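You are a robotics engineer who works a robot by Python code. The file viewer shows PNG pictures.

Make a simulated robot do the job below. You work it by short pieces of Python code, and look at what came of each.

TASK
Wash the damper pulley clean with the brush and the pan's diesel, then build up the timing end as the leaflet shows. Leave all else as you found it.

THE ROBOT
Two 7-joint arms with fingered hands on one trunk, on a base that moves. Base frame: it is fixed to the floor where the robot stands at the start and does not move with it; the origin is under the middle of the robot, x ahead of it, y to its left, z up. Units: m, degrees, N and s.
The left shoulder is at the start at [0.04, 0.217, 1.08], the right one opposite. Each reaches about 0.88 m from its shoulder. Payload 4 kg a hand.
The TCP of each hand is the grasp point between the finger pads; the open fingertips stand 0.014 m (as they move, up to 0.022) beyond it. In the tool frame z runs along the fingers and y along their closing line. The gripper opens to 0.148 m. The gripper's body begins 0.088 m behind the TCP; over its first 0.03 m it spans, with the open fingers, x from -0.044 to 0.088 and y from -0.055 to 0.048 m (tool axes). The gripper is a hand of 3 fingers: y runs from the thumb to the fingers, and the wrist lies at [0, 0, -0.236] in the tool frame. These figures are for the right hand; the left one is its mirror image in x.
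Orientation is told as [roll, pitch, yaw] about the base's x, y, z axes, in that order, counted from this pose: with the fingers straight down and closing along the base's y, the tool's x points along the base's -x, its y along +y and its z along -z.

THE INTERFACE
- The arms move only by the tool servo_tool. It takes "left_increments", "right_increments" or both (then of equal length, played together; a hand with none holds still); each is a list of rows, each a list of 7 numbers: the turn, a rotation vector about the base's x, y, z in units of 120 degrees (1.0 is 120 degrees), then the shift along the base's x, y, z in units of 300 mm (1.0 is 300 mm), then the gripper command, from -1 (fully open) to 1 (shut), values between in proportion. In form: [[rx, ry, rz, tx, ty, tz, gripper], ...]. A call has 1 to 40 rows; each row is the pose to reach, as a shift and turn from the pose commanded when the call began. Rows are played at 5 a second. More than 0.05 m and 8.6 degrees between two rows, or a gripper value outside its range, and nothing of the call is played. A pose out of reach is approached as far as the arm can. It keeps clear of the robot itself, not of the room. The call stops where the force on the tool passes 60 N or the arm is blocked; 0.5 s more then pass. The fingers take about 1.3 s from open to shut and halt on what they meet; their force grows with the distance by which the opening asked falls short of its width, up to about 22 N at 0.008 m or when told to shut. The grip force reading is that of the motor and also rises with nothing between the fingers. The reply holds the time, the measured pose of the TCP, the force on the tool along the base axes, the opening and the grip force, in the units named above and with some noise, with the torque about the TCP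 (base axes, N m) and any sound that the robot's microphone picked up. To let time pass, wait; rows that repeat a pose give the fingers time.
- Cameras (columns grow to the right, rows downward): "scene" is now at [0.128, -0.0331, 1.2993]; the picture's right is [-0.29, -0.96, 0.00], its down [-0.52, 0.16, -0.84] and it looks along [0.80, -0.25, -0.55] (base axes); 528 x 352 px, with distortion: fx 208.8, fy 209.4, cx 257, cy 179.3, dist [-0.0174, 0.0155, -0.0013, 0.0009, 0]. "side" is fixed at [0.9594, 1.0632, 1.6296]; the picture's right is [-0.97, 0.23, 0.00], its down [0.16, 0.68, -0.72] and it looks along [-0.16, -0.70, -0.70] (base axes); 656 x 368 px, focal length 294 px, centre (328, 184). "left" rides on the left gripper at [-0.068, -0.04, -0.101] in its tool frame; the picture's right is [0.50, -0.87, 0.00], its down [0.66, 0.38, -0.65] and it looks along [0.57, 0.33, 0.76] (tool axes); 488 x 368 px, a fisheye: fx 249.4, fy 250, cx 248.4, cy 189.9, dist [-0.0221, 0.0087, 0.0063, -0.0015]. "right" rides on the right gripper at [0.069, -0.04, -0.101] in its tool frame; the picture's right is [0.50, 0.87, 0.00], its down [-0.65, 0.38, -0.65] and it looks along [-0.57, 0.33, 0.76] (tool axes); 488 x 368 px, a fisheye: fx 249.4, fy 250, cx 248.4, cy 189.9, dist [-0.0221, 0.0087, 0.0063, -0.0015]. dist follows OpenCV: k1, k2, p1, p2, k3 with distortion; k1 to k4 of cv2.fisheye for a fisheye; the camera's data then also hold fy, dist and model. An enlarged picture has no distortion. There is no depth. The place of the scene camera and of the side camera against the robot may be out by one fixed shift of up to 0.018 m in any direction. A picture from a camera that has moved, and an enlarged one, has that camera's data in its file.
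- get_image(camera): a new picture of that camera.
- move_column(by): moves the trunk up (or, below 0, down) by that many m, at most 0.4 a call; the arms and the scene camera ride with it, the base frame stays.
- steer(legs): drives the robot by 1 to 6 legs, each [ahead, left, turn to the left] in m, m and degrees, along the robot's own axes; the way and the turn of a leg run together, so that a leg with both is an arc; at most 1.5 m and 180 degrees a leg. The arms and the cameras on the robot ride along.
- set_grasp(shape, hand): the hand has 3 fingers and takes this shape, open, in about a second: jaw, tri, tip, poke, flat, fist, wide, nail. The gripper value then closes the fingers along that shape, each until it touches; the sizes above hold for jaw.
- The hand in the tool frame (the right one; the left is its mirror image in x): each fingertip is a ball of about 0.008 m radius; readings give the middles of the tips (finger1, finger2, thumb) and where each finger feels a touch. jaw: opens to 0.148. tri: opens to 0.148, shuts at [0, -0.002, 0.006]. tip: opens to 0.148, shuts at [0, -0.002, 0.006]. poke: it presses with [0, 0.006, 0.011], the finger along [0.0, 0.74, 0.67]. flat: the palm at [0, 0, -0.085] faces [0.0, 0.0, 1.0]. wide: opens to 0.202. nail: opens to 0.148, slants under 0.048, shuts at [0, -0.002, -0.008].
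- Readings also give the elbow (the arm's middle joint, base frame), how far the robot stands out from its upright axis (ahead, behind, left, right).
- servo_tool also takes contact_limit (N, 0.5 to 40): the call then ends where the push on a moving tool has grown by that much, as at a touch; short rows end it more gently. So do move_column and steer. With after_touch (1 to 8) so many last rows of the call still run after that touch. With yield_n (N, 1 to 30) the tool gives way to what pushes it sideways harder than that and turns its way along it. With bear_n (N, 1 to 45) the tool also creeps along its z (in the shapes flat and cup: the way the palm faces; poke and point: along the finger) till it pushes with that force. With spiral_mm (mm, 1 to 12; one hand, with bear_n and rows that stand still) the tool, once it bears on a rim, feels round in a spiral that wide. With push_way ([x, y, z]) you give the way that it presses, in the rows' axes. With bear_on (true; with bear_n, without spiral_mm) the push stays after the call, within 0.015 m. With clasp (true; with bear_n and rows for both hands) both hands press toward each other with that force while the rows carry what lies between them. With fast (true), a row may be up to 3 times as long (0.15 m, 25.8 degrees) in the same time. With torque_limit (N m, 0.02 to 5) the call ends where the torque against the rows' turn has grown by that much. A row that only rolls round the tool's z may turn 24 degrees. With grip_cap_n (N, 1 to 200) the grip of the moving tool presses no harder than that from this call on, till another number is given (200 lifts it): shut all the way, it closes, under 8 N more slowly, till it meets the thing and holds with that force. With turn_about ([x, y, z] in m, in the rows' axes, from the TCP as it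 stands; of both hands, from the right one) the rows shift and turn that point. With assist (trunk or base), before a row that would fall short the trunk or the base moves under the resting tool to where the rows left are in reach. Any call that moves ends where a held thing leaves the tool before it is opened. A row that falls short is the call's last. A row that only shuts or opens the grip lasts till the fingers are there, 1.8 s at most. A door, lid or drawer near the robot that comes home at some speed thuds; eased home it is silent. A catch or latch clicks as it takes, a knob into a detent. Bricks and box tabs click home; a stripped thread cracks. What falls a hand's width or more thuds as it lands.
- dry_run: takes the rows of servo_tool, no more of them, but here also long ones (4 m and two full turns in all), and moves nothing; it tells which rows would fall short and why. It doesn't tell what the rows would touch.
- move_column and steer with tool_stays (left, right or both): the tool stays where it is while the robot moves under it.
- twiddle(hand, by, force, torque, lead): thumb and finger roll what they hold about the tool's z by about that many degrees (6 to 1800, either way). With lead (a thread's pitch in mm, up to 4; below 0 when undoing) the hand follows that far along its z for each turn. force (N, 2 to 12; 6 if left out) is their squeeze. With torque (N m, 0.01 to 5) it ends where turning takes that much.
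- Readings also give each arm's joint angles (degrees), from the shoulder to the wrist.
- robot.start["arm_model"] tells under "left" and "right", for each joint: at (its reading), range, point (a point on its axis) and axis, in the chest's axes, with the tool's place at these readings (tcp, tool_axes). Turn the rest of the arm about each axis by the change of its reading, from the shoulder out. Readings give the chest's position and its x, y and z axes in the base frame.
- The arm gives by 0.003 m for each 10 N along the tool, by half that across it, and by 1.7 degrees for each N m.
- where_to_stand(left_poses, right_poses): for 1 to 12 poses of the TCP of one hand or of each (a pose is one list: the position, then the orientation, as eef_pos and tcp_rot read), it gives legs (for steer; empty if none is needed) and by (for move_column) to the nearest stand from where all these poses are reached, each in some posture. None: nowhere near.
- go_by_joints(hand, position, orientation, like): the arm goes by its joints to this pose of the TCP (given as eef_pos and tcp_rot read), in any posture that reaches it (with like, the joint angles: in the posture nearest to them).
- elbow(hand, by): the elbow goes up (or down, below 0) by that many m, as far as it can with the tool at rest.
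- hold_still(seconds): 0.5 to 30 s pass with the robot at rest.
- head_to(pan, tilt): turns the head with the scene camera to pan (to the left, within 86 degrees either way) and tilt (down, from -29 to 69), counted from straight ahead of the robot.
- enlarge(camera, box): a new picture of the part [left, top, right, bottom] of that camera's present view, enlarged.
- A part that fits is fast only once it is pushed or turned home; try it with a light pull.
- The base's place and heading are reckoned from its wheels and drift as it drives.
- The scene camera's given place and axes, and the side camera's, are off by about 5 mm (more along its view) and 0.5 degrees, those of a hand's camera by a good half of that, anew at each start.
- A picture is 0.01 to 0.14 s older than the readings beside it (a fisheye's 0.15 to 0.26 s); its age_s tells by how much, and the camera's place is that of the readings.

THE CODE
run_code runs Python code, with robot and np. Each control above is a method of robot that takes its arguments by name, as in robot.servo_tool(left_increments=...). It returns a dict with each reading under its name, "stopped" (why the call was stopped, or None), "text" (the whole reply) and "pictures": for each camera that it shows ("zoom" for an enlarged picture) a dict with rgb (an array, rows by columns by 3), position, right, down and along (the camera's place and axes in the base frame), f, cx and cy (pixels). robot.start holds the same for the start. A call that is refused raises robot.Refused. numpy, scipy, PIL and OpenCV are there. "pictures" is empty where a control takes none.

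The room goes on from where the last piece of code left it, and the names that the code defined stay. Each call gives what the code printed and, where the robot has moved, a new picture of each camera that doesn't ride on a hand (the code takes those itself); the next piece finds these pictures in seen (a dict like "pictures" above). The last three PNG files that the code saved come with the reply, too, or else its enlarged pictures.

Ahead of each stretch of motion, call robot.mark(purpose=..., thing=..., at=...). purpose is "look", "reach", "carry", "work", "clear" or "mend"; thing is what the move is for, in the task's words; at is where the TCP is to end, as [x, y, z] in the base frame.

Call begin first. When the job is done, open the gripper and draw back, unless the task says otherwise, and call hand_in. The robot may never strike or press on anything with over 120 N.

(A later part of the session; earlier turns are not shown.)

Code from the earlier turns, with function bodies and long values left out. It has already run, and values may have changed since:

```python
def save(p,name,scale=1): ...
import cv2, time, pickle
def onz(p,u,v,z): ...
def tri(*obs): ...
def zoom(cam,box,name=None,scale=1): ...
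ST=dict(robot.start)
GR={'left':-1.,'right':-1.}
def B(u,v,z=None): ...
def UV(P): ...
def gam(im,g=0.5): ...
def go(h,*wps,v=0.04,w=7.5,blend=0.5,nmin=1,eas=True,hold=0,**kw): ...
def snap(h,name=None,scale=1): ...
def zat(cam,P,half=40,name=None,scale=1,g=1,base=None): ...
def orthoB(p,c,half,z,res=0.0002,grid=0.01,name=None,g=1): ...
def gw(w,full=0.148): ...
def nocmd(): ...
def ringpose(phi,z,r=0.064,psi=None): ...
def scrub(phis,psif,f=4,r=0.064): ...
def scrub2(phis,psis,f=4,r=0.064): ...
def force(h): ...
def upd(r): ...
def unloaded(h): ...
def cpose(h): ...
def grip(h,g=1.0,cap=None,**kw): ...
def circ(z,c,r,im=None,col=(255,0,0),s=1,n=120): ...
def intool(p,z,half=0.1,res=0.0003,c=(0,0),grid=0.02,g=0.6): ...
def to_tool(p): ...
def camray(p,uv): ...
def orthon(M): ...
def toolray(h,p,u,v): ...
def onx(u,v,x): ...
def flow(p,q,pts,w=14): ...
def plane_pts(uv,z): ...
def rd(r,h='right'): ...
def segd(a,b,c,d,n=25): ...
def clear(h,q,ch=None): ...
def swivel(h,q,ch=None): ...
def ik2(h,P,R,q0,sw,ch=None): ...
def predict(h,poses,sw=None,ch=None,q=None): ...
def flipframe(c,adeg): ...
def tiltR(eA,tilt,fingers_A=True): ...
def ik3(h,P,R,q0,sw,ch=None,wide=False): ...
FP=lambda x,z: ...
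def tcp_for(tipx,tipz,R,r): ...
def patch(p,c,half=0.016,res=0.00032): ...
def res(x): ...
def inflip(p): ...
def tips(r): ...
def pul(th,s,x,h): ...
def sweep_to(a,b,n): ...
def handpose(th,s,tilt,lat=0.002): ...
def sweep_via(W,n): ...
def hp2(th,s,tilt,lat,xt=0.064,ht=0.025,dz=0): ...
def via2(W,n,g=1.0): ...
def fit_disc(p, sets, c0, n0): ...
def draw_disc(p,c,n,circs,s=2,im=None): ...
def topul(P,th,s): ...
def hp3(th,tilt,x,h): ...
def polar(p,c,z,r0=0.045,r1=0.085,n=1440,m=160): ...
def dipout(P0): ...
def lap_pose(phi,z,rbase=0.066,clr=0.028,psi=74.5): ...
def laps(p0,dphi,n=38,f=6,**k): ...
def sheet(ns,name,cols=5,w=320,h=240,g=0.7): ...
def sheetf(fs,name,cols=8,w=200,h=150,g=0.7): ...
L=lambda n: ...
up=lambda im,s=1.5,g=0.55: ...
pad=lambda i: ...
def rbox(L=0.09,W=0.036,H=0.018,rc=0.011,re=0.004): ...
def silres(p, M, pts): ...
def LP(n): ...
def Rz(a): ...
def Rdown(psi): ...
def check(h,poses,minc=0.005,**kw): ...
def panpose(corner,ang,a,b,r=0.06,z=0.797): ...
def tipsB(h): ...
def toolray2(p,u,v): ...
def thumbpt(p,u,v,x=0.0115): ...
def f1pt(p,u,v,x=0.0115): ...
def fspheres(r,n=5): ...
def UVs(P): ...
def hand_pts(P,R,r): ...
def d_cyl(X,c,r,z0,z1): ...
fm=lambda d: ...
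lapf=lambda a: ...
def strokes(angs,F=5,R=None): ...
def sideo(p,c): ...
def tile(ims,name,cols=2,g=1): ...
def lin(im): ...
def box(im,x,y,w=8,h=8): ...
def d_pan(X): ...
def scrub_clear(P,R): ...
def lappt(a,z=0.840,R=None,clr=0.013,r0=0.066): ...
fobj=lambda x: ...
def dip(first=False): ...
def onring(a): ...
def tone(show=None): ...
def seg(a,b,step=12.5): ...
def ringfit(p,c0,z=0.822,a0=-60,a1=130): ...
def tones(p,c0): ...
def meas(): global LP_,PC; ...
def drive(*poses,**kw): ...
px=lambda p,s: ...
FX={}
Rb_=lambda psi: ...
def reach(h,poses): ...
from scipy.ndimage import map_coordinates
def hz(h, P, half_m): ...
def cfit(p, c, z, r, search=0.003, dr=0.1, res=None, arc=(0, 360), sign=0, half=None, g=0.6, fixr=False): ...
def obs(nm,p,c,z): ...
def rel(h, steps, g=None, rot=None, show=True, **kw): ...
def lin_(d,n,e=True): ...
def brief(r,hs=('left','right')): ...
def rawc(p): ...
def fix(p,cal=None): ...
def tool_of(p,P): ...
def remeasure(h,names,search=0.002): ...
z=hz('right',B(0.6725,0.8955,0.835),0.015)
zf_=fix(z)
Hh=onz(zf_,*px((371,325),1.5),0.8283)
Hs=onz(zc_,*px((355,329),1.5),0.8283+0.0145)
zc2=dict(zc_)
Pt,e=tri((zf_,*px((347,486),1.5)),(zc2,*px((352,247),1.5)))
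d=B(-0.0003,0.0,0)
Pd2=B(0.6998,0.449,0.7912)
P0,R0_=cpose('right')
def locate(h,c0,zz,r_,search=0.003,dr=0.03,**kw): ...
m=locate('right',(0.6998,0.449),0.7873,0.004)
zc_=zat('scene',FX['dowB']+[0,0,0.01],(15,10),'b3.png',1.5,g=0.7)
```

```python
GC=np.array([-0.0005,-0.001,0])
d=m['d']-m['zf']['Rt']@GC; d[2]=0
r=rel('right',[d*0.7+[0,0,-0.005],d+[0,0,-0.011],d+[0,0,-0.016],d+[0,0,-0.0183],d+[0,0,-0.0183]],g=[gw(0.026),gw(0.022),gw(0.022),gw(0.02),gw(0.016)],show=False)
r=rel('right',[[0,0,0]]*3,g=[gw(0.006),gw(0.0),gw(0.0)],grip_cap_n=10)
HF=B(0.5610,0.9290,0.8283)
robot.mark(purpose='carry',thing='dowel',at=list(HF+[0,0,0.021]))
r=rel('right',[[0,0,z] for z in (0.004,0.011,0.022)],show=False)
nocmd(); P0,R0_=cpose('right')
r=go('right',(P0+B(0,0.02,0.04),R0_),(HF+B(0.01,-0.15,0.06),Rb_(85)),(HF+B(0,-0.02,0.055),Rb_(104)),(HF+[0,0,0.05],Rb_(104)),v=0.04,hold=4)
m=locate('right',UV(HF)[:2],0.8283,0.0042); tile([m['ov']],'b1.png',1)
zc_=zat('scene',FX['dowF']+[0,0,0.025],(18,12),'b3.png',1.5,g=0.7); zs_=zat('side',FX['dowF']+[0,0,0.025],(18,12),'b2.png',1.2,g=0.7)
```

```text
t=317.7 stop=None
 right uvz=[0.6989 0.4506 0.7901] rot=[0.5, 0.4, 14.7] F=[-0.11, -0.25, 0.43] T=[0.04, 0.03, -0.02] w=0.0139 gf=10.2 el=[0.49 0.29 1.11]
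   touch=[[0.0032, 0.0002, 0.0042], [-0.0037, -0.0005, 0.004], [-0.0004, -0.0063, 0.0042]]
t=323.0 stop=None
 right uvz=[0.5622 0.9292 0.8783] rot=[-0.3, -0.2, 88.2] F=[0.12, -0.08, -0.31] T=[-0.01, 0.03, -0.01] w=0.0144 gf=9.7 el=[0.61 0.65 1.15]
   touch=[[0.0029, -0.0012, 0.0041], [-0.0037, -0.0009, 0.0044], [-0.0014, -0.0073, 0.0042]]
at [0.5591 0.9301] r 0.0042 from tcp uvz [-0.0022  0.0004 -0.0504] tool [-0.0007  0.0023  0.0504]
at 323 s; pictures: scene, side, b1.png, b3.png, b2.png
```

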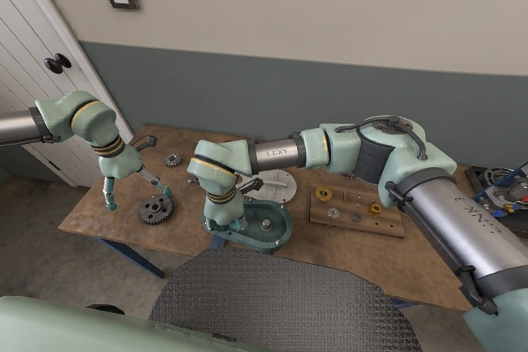

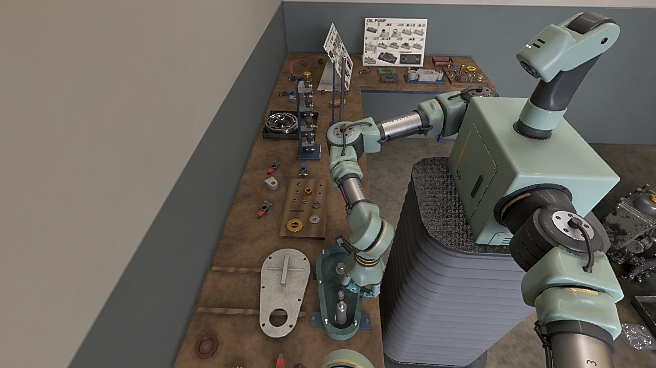

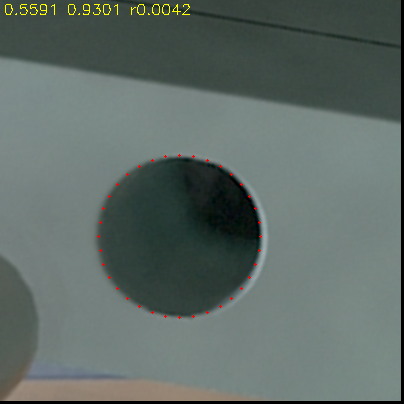

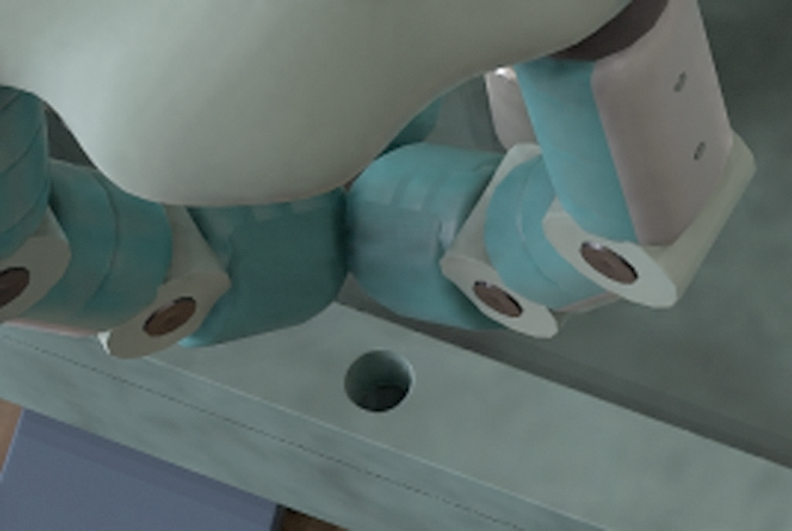

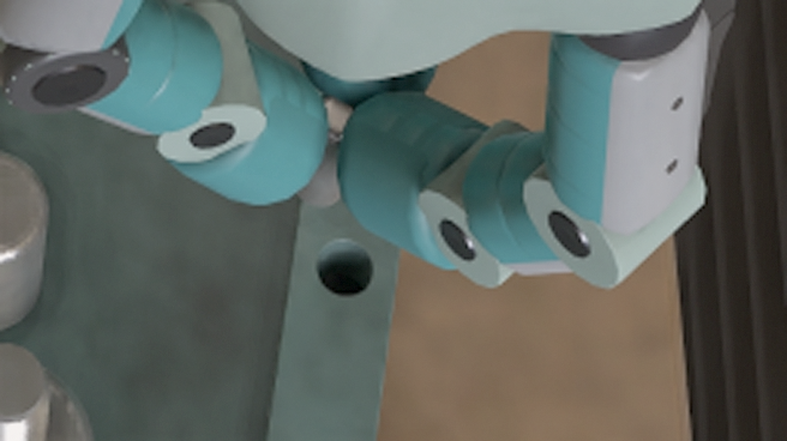

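```python
def align(zc,pix,P):
    # shift a fixed camera so that pixel pix looks at the known point P
    q=dict(zc); H=onz(zc,*pix,P[2]+0.0145); q['position']=np.array(zc['position'])+(P-H); return q
sa=align(zs_,px((345,267),1.2),m['P']); tc=m['zf']['tcp']
for nm,pp,dz in (('top',(335,112),0.003),('bottom',(321,184),0.022)):
    Q=onz(sa,*px(pp,1.2),tc[2]-dz); print(nm,'from hole',UV(Q-m['P']).round(4),'tool',tool_of(m['z'],Q).round(4))
save(gam(zat('side',FX['dowF']+[0,0,0.035],(9,6))['rgb'],0.6),'b2.png',1.5)
```

```text
top from hole [ 0.005  -0.0008  0.0474] tool [ 0.0011 -0.0027  0.003 ]
bottom from hole [0.0057 0.0009 0.0284] tool [-0.0003 -0.0036  0.022 ]
at 323 s; pictures: b2.png
```

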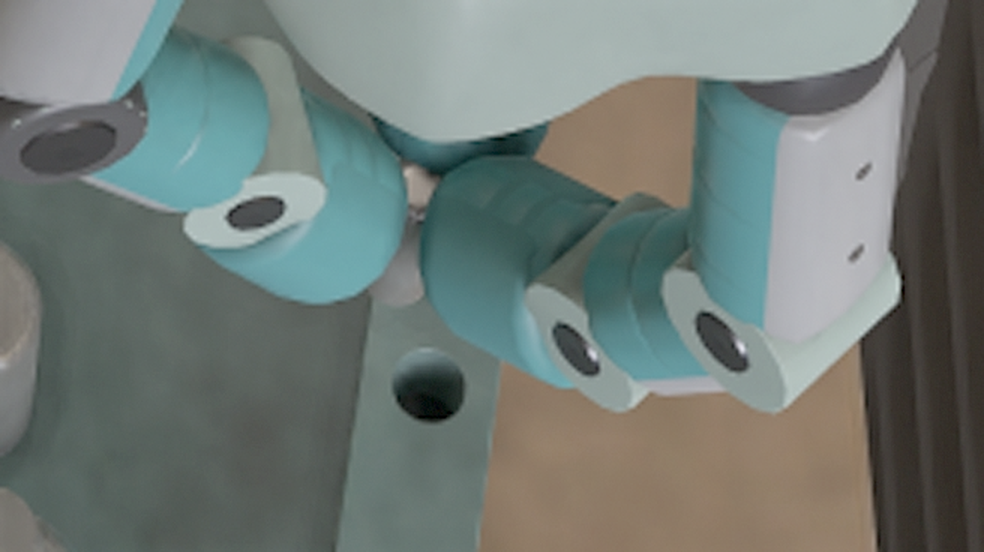

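```python
d=B(-0.0056,-0.0006,0)
r=rel('right',[d*0.6+[0,0,-0.006],d+[0,0,-0.014],d+[0,0,-0.021],d+[0,0,-0.0245],d+[0,0,-0.0245],d+[0,0,-0.0245]])
zc_=zat('scene',FX['dowF']+[0,0,0.01],(12,8),'b3.png',1.5,g=0.6); zs_=zat('side',FX['dowF']+[0,0,0.01],(11,6),'b2.png',1.2,g=0.6)
```

```text
t=324.2 stop=None
 right uvz=[0.5556 0.9282 0.8538] rot=[-0.3, -0.2, 88.2] F=[-0.04, 0.32, 0.12] T=[-0.01, 0.01, -0.02] w=0.0144 gf=9.8 el=[0.61 0.65 1.13]
   touch=[[0.0022, -0.0006, 0.0042], [-0.0039, 0.0006, 0.0041], [-0.0012, -0.0075, 0.0034]]
at 324 s; pictures: scene, side, b3.png, b2.png
```

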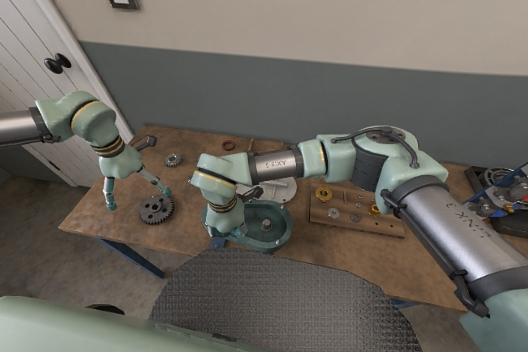

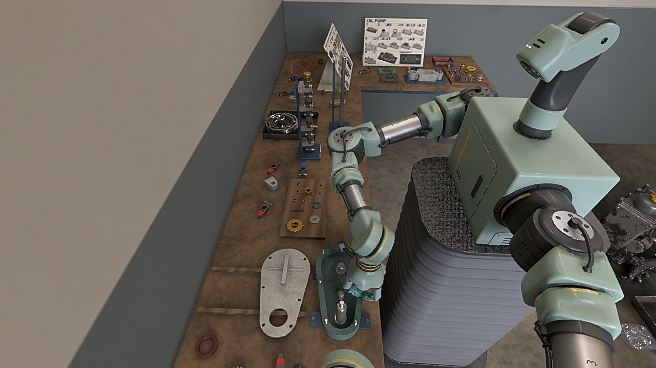

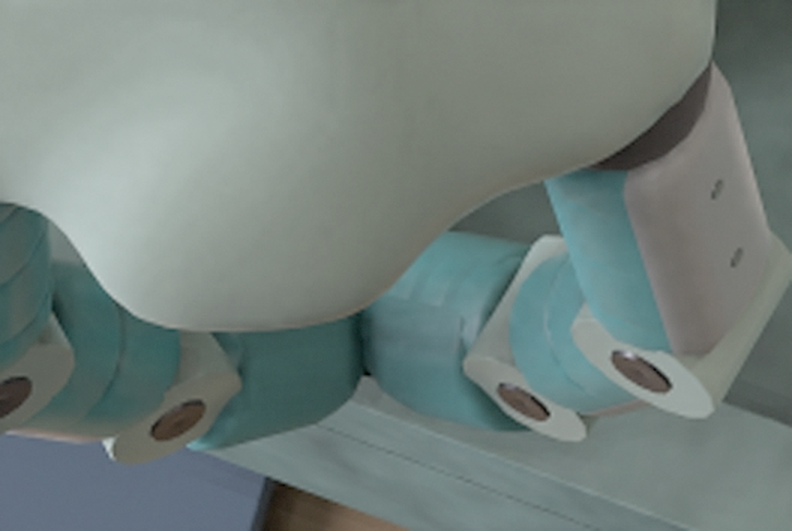

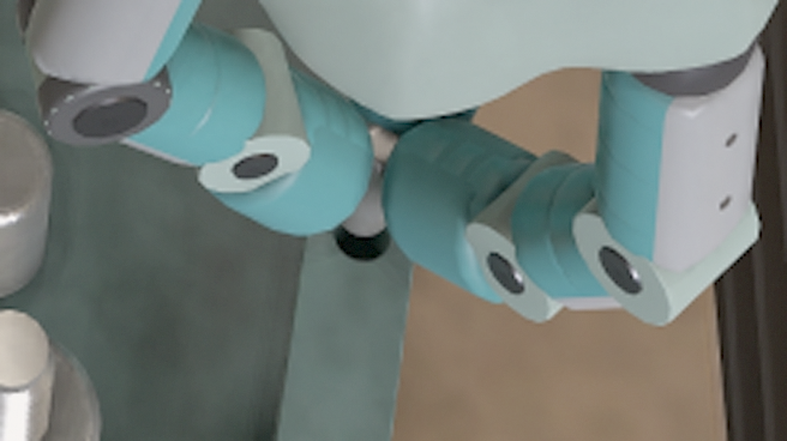

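```python
d=B(0.0002,0.0006,0)
robot.mark(purpose='work',thing='dowel',at=list(B(0.556,0.929,0.848)))
r=rel('right',[d+[0,0,-z] for z in np.arange(0.001,0.0101,0.0015)],contact_limit=4)
zs_=zat('side',FX['dowF']+[0,0,0.01],(11,6),'b2.png',1.2,g=0.6)
```

```text
t=325.7 stop=stopped in row 5 (right hand): the force on the tool changed by as much as 
 right uvz=[0.5556 0.9292 0.8527] rot=[-0.3, -0.3, 88.2] F=[-0.7, -0.3, 2.8] T=[0.01, -0.03, 0.03] w=0.014 gf=10.2 el=[0.61 0.66 1.13]
   touch=[[0.0034, -0.0006, 0.0026], [-0.004, -0.0005, 0.0038], [-0.0007, -0.0069, 0.0039]]
at 326 s; pictures: scene, side, b2.png
```

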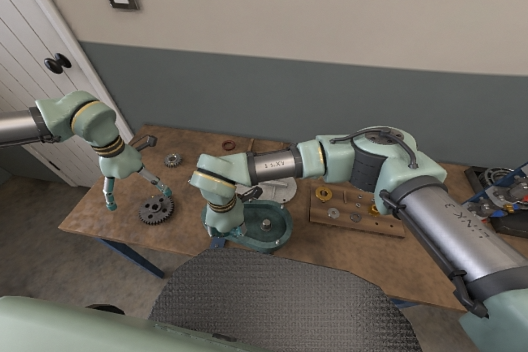

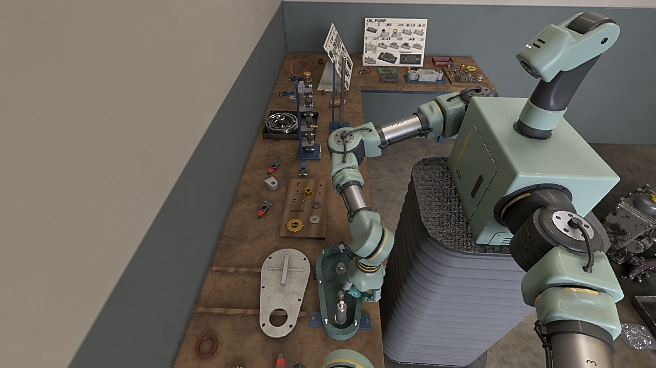

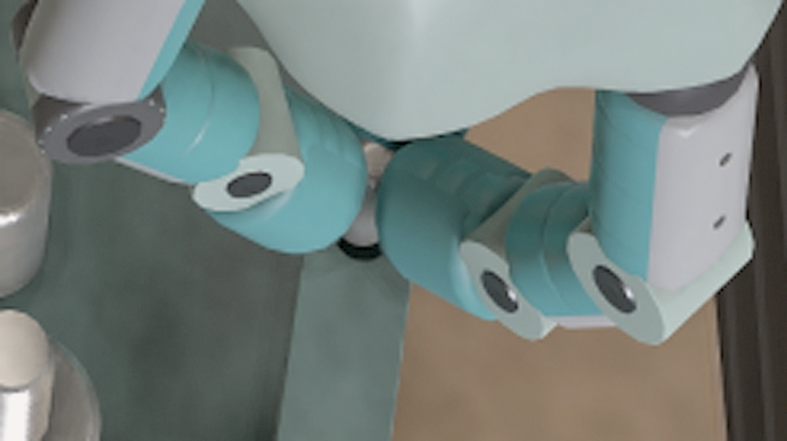

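```python
d=B(0.0,0.0017,0)
r=rel('right',[[0,0,0.002],d+[0,0,0.002],d+[0,0,0.0015]]+[d+[0,0,-z] for z in np.arange(0.0,0.0061,0.0012)],contact_limit=5)
zs_=zat('side',FX['dowF']+[0,0,0.01],(11,6),'b2.png',1.2,g=0.6)
```

```text
t=328.5 stop=stopped in row 9 (right hand): the force on the tool changed by as much as 
 right uvz=[0.5574 0.9306 0.8479] rot=[-0.3, -0.3, 88.2] F=[0.0, -0.5, 2.8] T=[0.0, 0.0, 0.0] w=0.0138 gf=9.9 el=[0.61 0.66 1.13]
   touch=[[0.0026, -0.0009, 0.004], [-0.0036, -0.0002, 0.0039], [-0.0012, -0.0073, 0.0042]]
at 329 s; pictures: scene, side, b2.png
```

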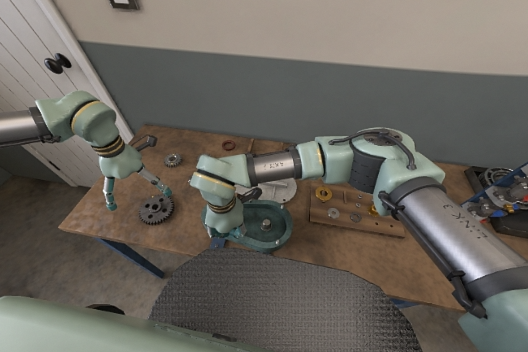

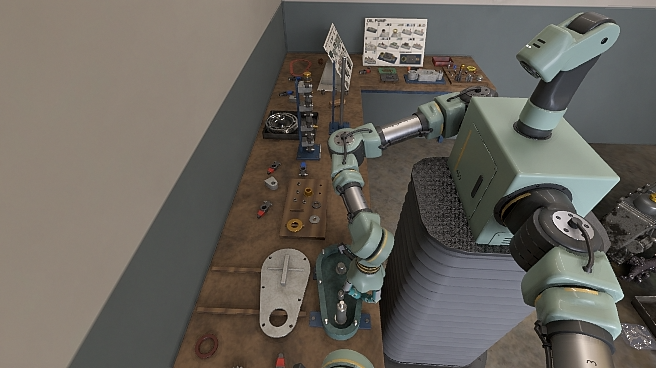

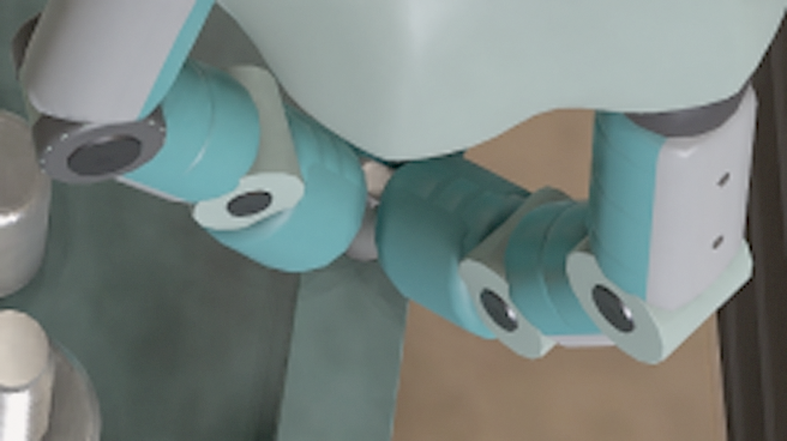

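```python
d=B(0.0018,0.0003,0)
r=rel('right',[[0,0,0.0005],[0,0,0.003],d*0.5+[0,0,0.010],d+[0,0,0.017],d+[0,0,0.0185],d+[0,0,0.0185]],g=[gw(0.02),gw(0.024),gw(0.024),gw(0.018),1.0,1.0],grip_cap_n=200)
r=rel('right',[[0,0,-z] for z in np.arange(0.003,0.0231,0.0025)],contact_limit=20)
```

```text
t=330.8 stop=None
 right uvz=[0.5566 0.9318 0.8668] rot=[-0.3, -0.3, 88.2] F=[-0.4, 0.2, -0.5] T=[-0.02, -0.04, -0.05] w=0.0 gf=13.7 el=[0.61 0.66 1.14]
t=333.2 stop=None
 right uvz=[0.558  0.9312 0.8504] rot=[-0.7, -0.4, 88.1] F=[1.2, -3.4, 15.8] T=[-0.08, -0.08, -0.01] w=0.0 gf=5.4 el=[0.61 0.66 1.13]
   touch=[None, None, [0.0, -0.0017, 0.0076]]
  heard: snap
at 333 s; pictures: scene, side
```

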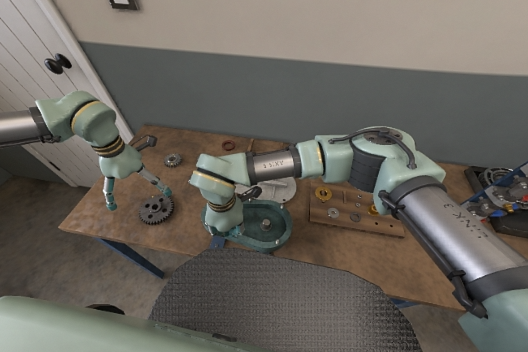

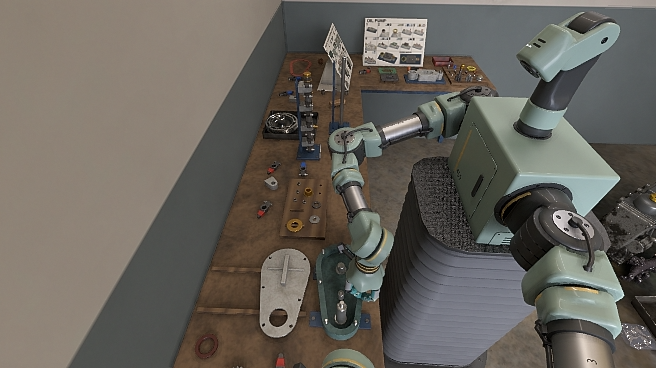

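```python
Pbu=B(0.7445,0.4945,0.80)
robot.mark(purpose='reach',thing='brass bush',at=list(Pbu))
nocmd(); P0,R0_=cpose('right')
r=go('right',(P0+B(0,-0.015,0.035),R0_,gw(0.02)),(Pbu+B(-0.04,0.12,0.08),Rb_(85),gw(0.05)),(Pbu+[0,0,0.045],Rb_(80),gw(0.055)),v=0.045,hold=2)
zg=hz('left',B(0.615,1.207,0.78),0.065); zgf=fix(zg); print(UV(zgf['tcp']),UV(zgf['position']))
a=orthoB(zgf,(0.615,1.207),0.065,0.778,res=0.00015,grid=0.01,g=0.7)
g1=zoom('scene',[130,190,184,226])
tile([a,up(g1['rgb'],1.6,0.7)],'b1.png',2)
zcS=zoom('scene',[196,190,296,257],'b2.png',2.5)
```

```text
t=336.6 stop=None
 right uvz=[0.743  0.4916 0.8421] rot=[0.3, 0.4, 64.8] F=[-0.12, -0.21, 0.01] T=[0.01, 0.01, 0.03] w=0.0553 gf=0.0 el=[0.54 0.32 1.17]
[0.6124 1.2061 0.9011] [0.6805 1.1659 1.0019]
at 337 s; pictures: scene, side, b1.png, b2.png
```

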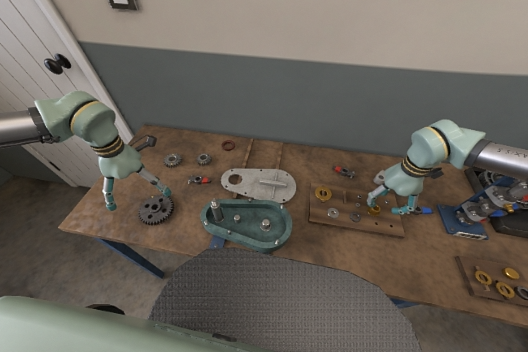

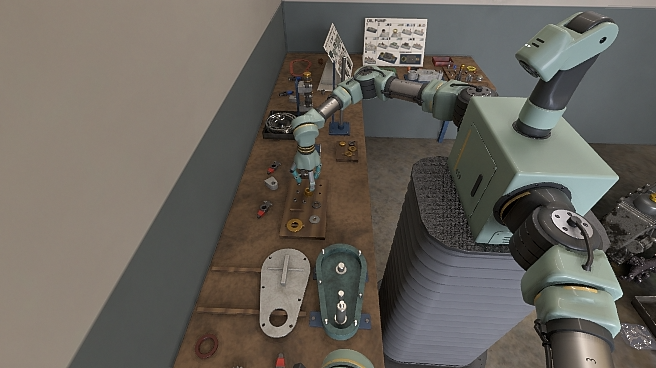

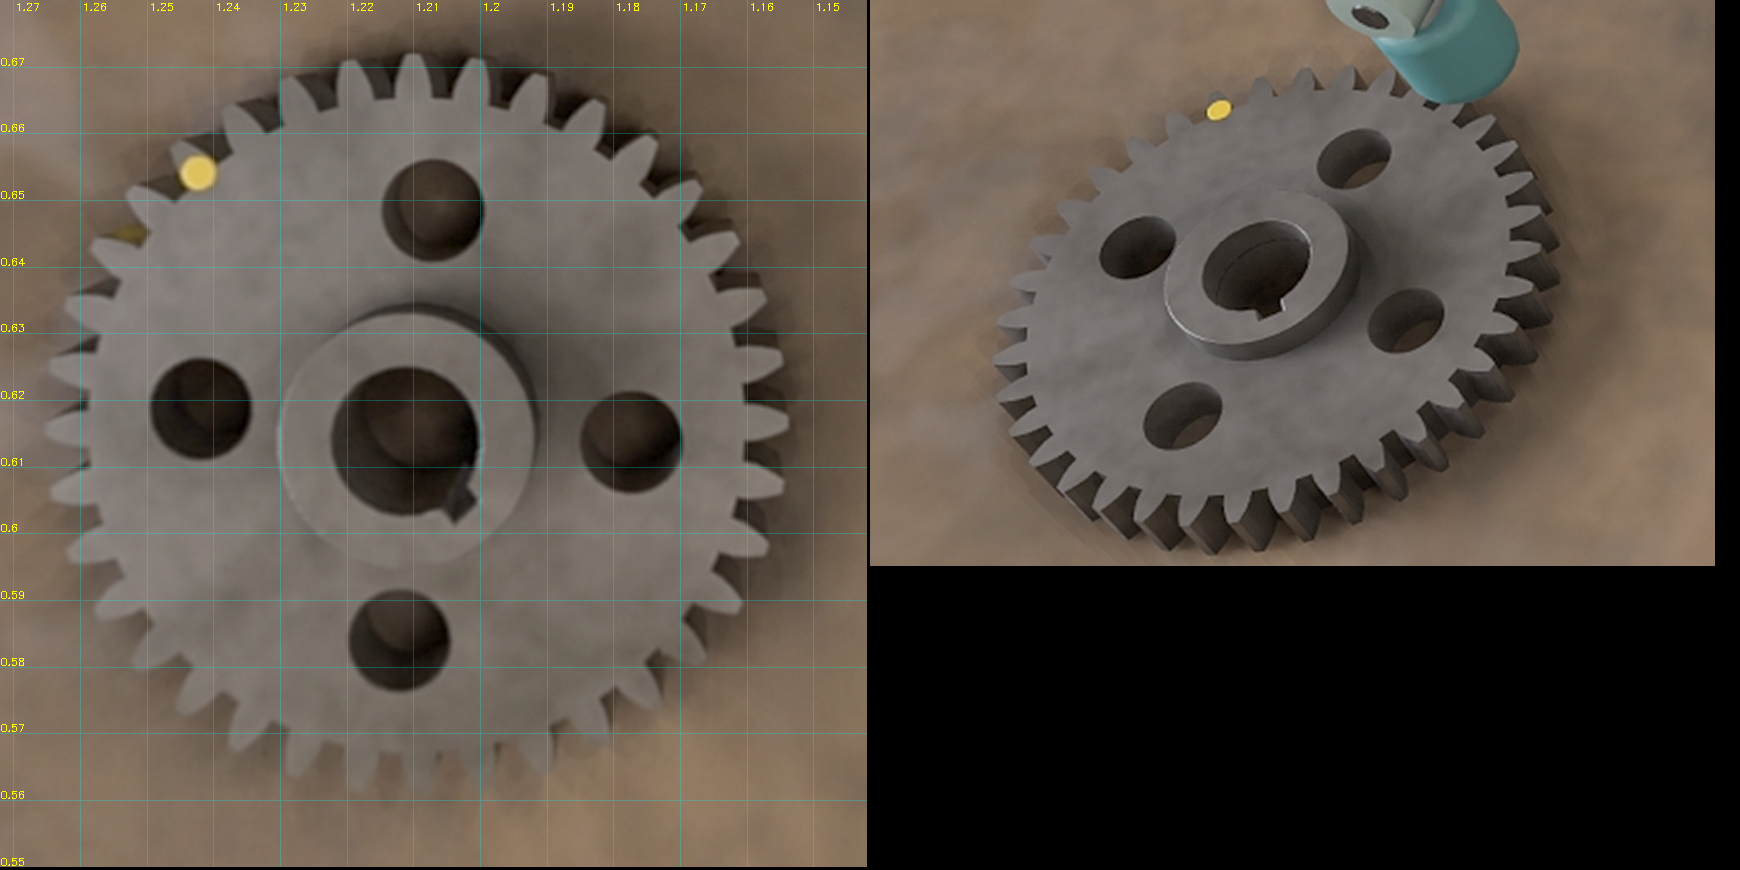

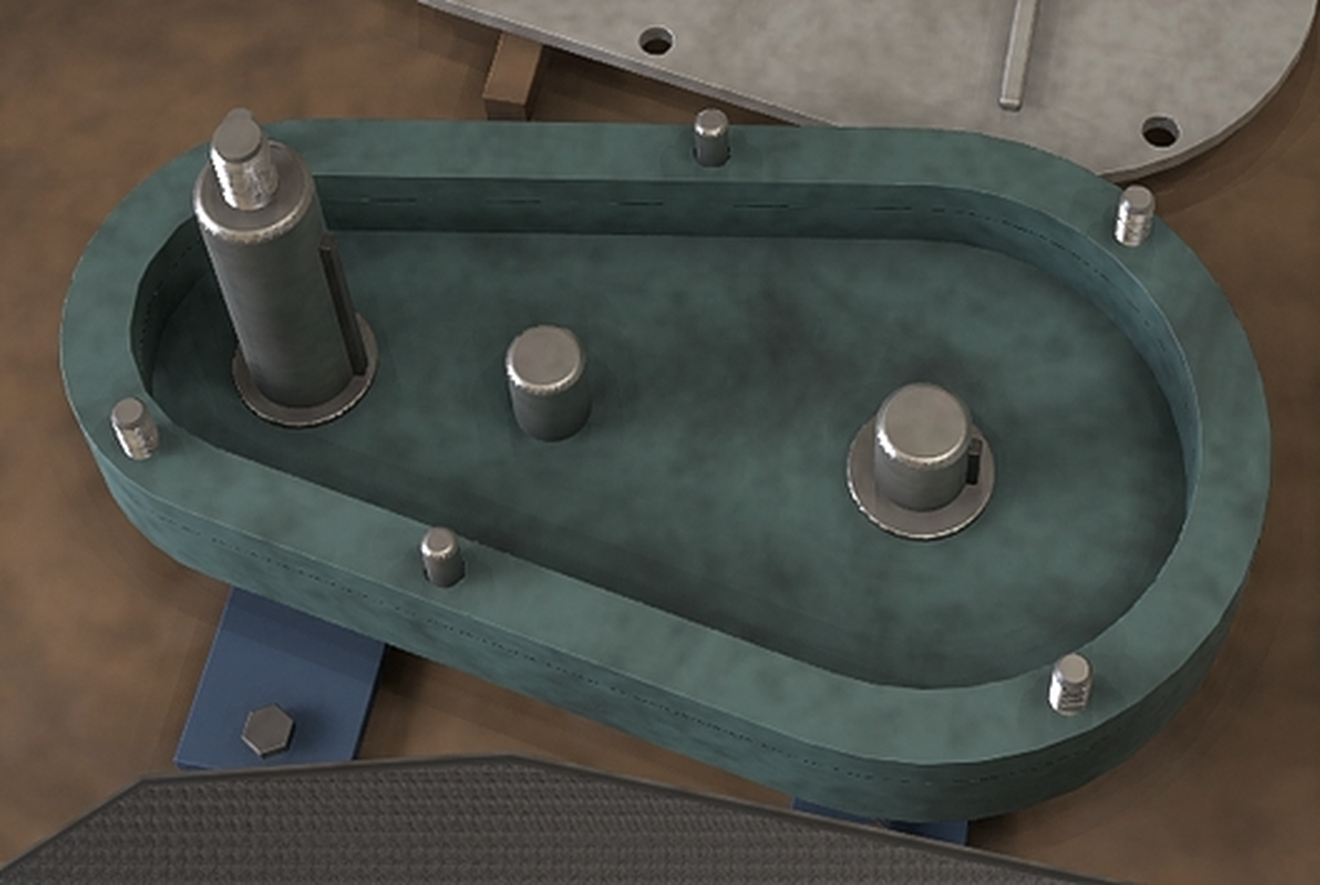

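```python
def gearfit(pf,c0,zz,R0,N=None,holes=None,search=0.004,res=0.00015):
    # centre and tooth phase from the teeth: maximise the N-th harmonic round the pitch circle
    half=R0+0.012; im=cv2.GaussianBlur(orthoB(pf,c0,half,zz,res=res,grid=None,g=0.7).astype(np.float32).mean(2),(0,0),1.5)
    A=np.radians(np.arange(0,360,0.5))
    def prof(c,r): return map_coordinates(im,[(c0[0]+half-c[0]-r*np.cos(A))/res,(c0[1]+half-c[1]-r*np.sin(A))/res],order=1)
    F=np.abs(np.fft.rfft(prof(c0,R0))); n=N or 15+int(np.argmax(F[15:50]))
    ph=-np.angle(np.fft.rfft(prof(c0,R0))[n])/n
    return n,np.degrees(ph)%(360/n)
print(gearfit(zgf,(0.6163,1.2094),0.778,0.0525))
Pcg=B(0.6162,1.2092,0.792)
robot.mark(purpose='reach',thing='cam gear',at=list(Pcg))
r=go('left',(Pcg+[0,0,0.05],Rb_(0),gw(0.07)),(Pcg+[0,0,0.022],Rb_(0),gw(0.058)),v=0.03,hold=4)
zg2=hz('left',B(0.616,1.209,0.78),0.062); zgf2=fix(zg2); print(UV(zgf2['tcp']),UV(zgf2['position']))
a=orthoB(zgf2,(0.615,1.207),0.065,0.778,res=0.00015,grid=0.01,g=0.7,name='b1.png')
```

```text
(36, np.float32(0.5345359))
t=338.6 stop=None
 left uvz=[0.6178 1.2085 0.814 ] rot=[0.1, -0.2, -15.7] F=[0.22, 0.05, -0.46] T=[0.02, 0.0, 0.0] w=0.0563 gf=0.0 el=[0.4  1.34 1.18]
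[0.6177 1.2073 0.814 ] [0.6855 1.1669 0.915 ]
at 339 s; pictures: scene, side, b1.png
```

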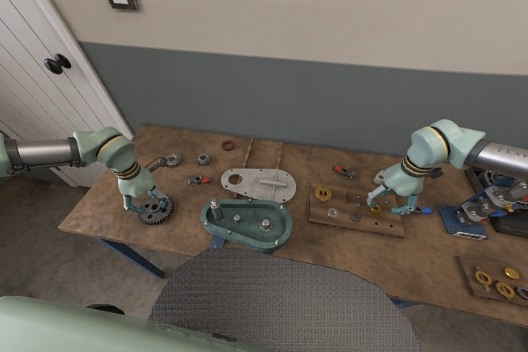

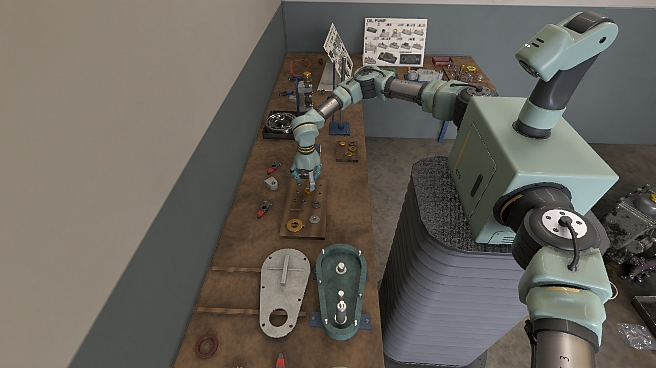

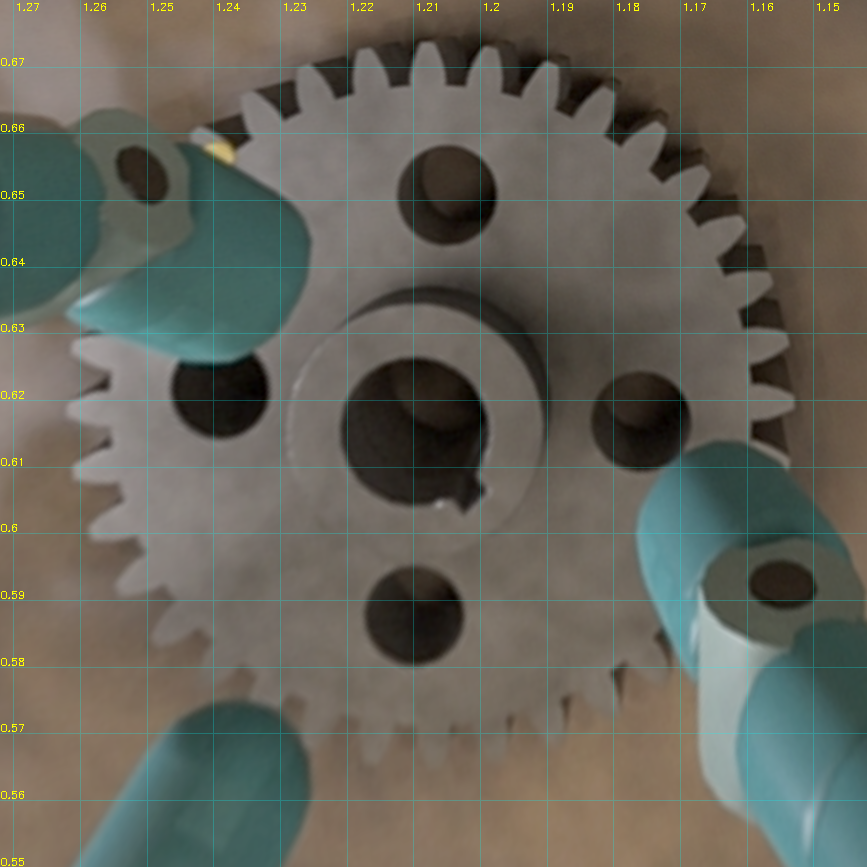

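```python
d=B(-0.0015,0.002,0)
r=rel('left',[d*0.6+[0,0,-0.005],d+[0,0,-0.010],d+[0,0,-0.015]]+[d+[0,0,-z] for z in np.arange(0.017,0.0291,0.002)],g=gw(0.054),contact_limit=3)
print(ST['left_fingertips'])
zg3=hz('left',B(0.616,1.209,0.777),0.062); zgf3=fix(zg3); print(UV(zgf3['tcp']),UV(zgf3['position']))
a=orthoB(zgf3,(0.615,1.207),0.065,0.778,res=0.00015,grid=0.01,g=0.7,name='b1.png')
g1=zoom('scene',[130,190,184,226],'b2.png',1.6)
```

```text
t=341.2 stop=stopped in row 10 (left hand): the force on the tool changed by as much as 
 left uvz=[0.6154 1.2097 0.7887] rot=[0.1, -0.1, -15.7] F=[-0.6, -0.2, 0.1] T=[0.0, -0.02, 0.01] w=0.0541 gf=0.0 el=[0.4  1.34 1.17]
[[-0.0299, 0.0169, 0.0065], [0.0296, 0.0173, 0.0059], [-0.0002, -0.0348, 0.0058]]
[0.6155 1.2102 0.7899] [0.6832 1.1695 0.8908]
at 341 s; pictures: scene, side, b1.png, b2.png
```

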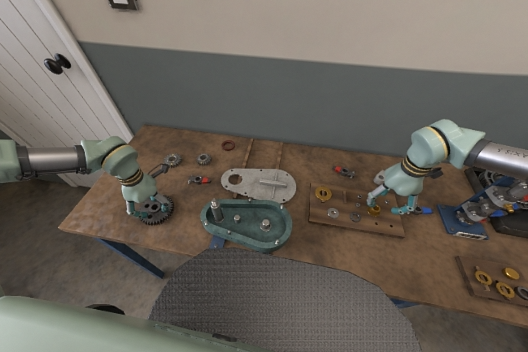

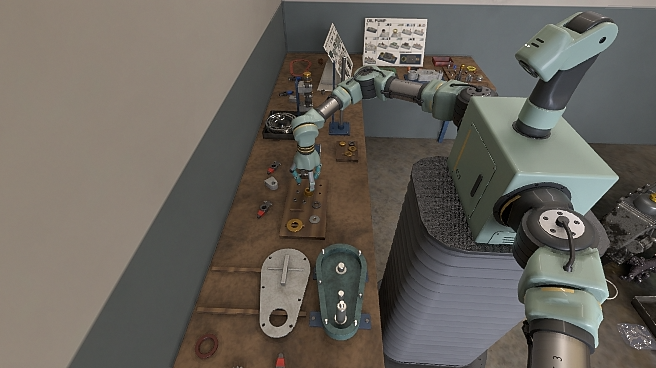

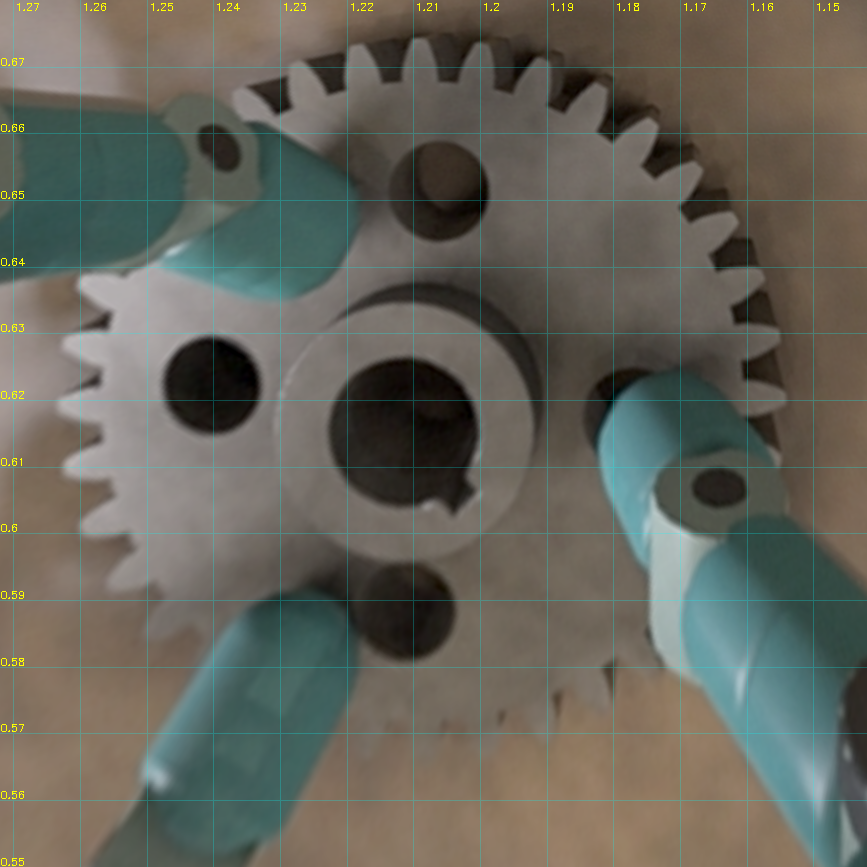

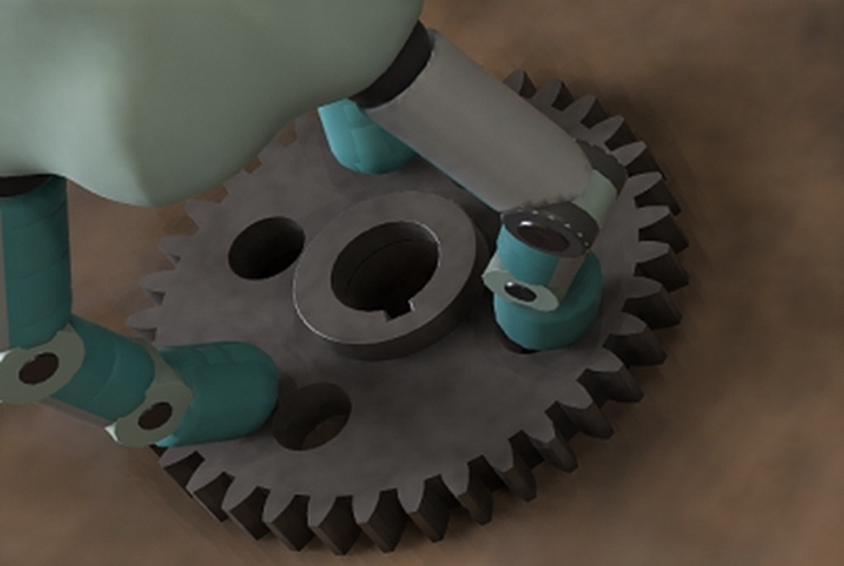

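```python
r=rel('left',[[0,0,-0.0012]]*5,g=[gw(0.046),gw(0.038),gw(0.03),gw(0.024),gw(0.024)],grip_cap_n=200)
print(ST['left_fingertips'])
robot.mark(purpose='carry',thing='cam gear',at=list(B(0.6135,0.8355,0.831)))
r=rel('left',[[0,0,z] for z in (0.002,0.004,0.007,0.009,0.009,0.009,0.009)])
print(ST['left_fingertips'])
g1=zoom('scene',[130,190,184,226],'b2.png',1.6)
```

```text
t=343.5 stop=None
 left uvz=[0.6167 1.2097 0.7922] rot=[0.2, -0.2, -15.7] F=[1.28, 2.71, 7.92] T=[0.01, 0.02, -0.09] w=0.0358 gf=21.9 el=[0.41 1.34 1.17]
   touch=[[-0.014, 0.0121, 0.0106], [0.0189, 0.007, 0.012], [0.0016, -0.0188, 0.0115]]
[[-0.0179, 0.0097, 0.003], [0.0177, 0.0097, 0.003], [0.0, -0.0182, 0.0027]]
t=345.0 stop=stopped in row 6 (left hand): the held thing left the tool; the commanded p
 left uvz=[0.6151 1.2086 0.7949] rot=[-0.1, 0.0, -15.7] F=[0.33, -0.63, 0.81] T=[0.03, 0.01, -0.02] w=0.0163 gf=17.1 el=[0.4  1.34 1.17]
[[-0.0065, 0.0025, 0.0], [0.0058, 0.003, -0.0001], [0.0005, -0.0089, 0.0013]]
at 345 s; pictures: scene, side, b2.png
```

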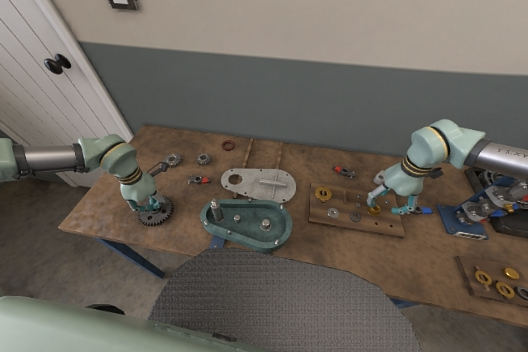

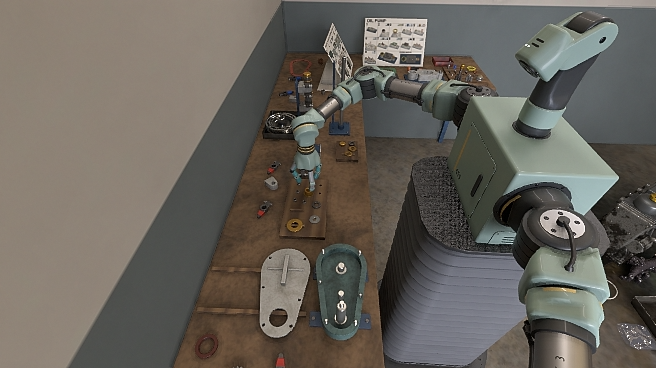

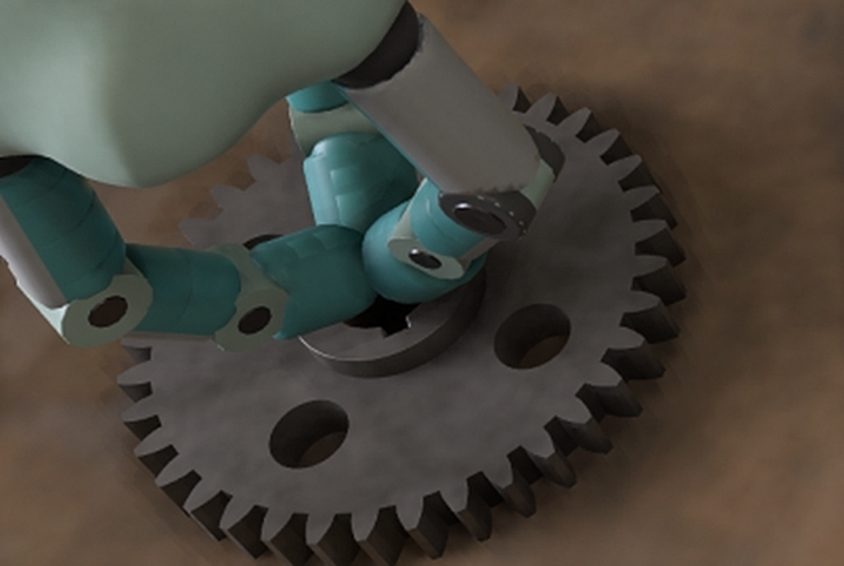

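```python
robot.mark(purpose='mend',thing='cam gear',at=list(B(0.614,1.209,0.78)))
r=rel('left',[[0,0,0.008],[0,0,0.018],[0,0,0.022]],show=False)
r=upd(robot.set_grasp(shape='nail',hand='left')); GR['left']=-1.0; print(ST['left_fingertips'])
r=rel('left',[[0,0,-0.004],[0,0,-0.008]]+[[0,0,-0.010]]*4,g=[gw(0.1),gw(0.06)]+[gw(0.048)]*4)
print(ST['left_fingertips'])
pl2=snap('left','b1.png',2); g1=zoom('scene',[130,185,184,221],'b2.png',1.6)
z=zoom('left',[140,90,360,255]); save(gam(z['rgb'],0.7),'b3.png',2)
```

```text
[[-0.0706, 0.0406, 0.0076], [0.07, 0.0401, 0.0071], [0.0008, -0.0799, 0.0058]]
t=349.3 stop=None
 left uvz=[0.6162 1.2082 0.8072] rot=[-0.1, 0.0, -15.7] F=[-0.05, -0.13, 0.14] T=[-0.02, 0.01, 0.03] w=0.0536 gf=0.0 el=[0.4  1.34 1.17]
[[-0.027, 0.016, -0.008], [0.0276, 0.0161, -0.0078], [0.0003, -0.0332, -0.0063]]
at 349 s; pictures: scene, side, b1.png, b2.png, b3.png
```

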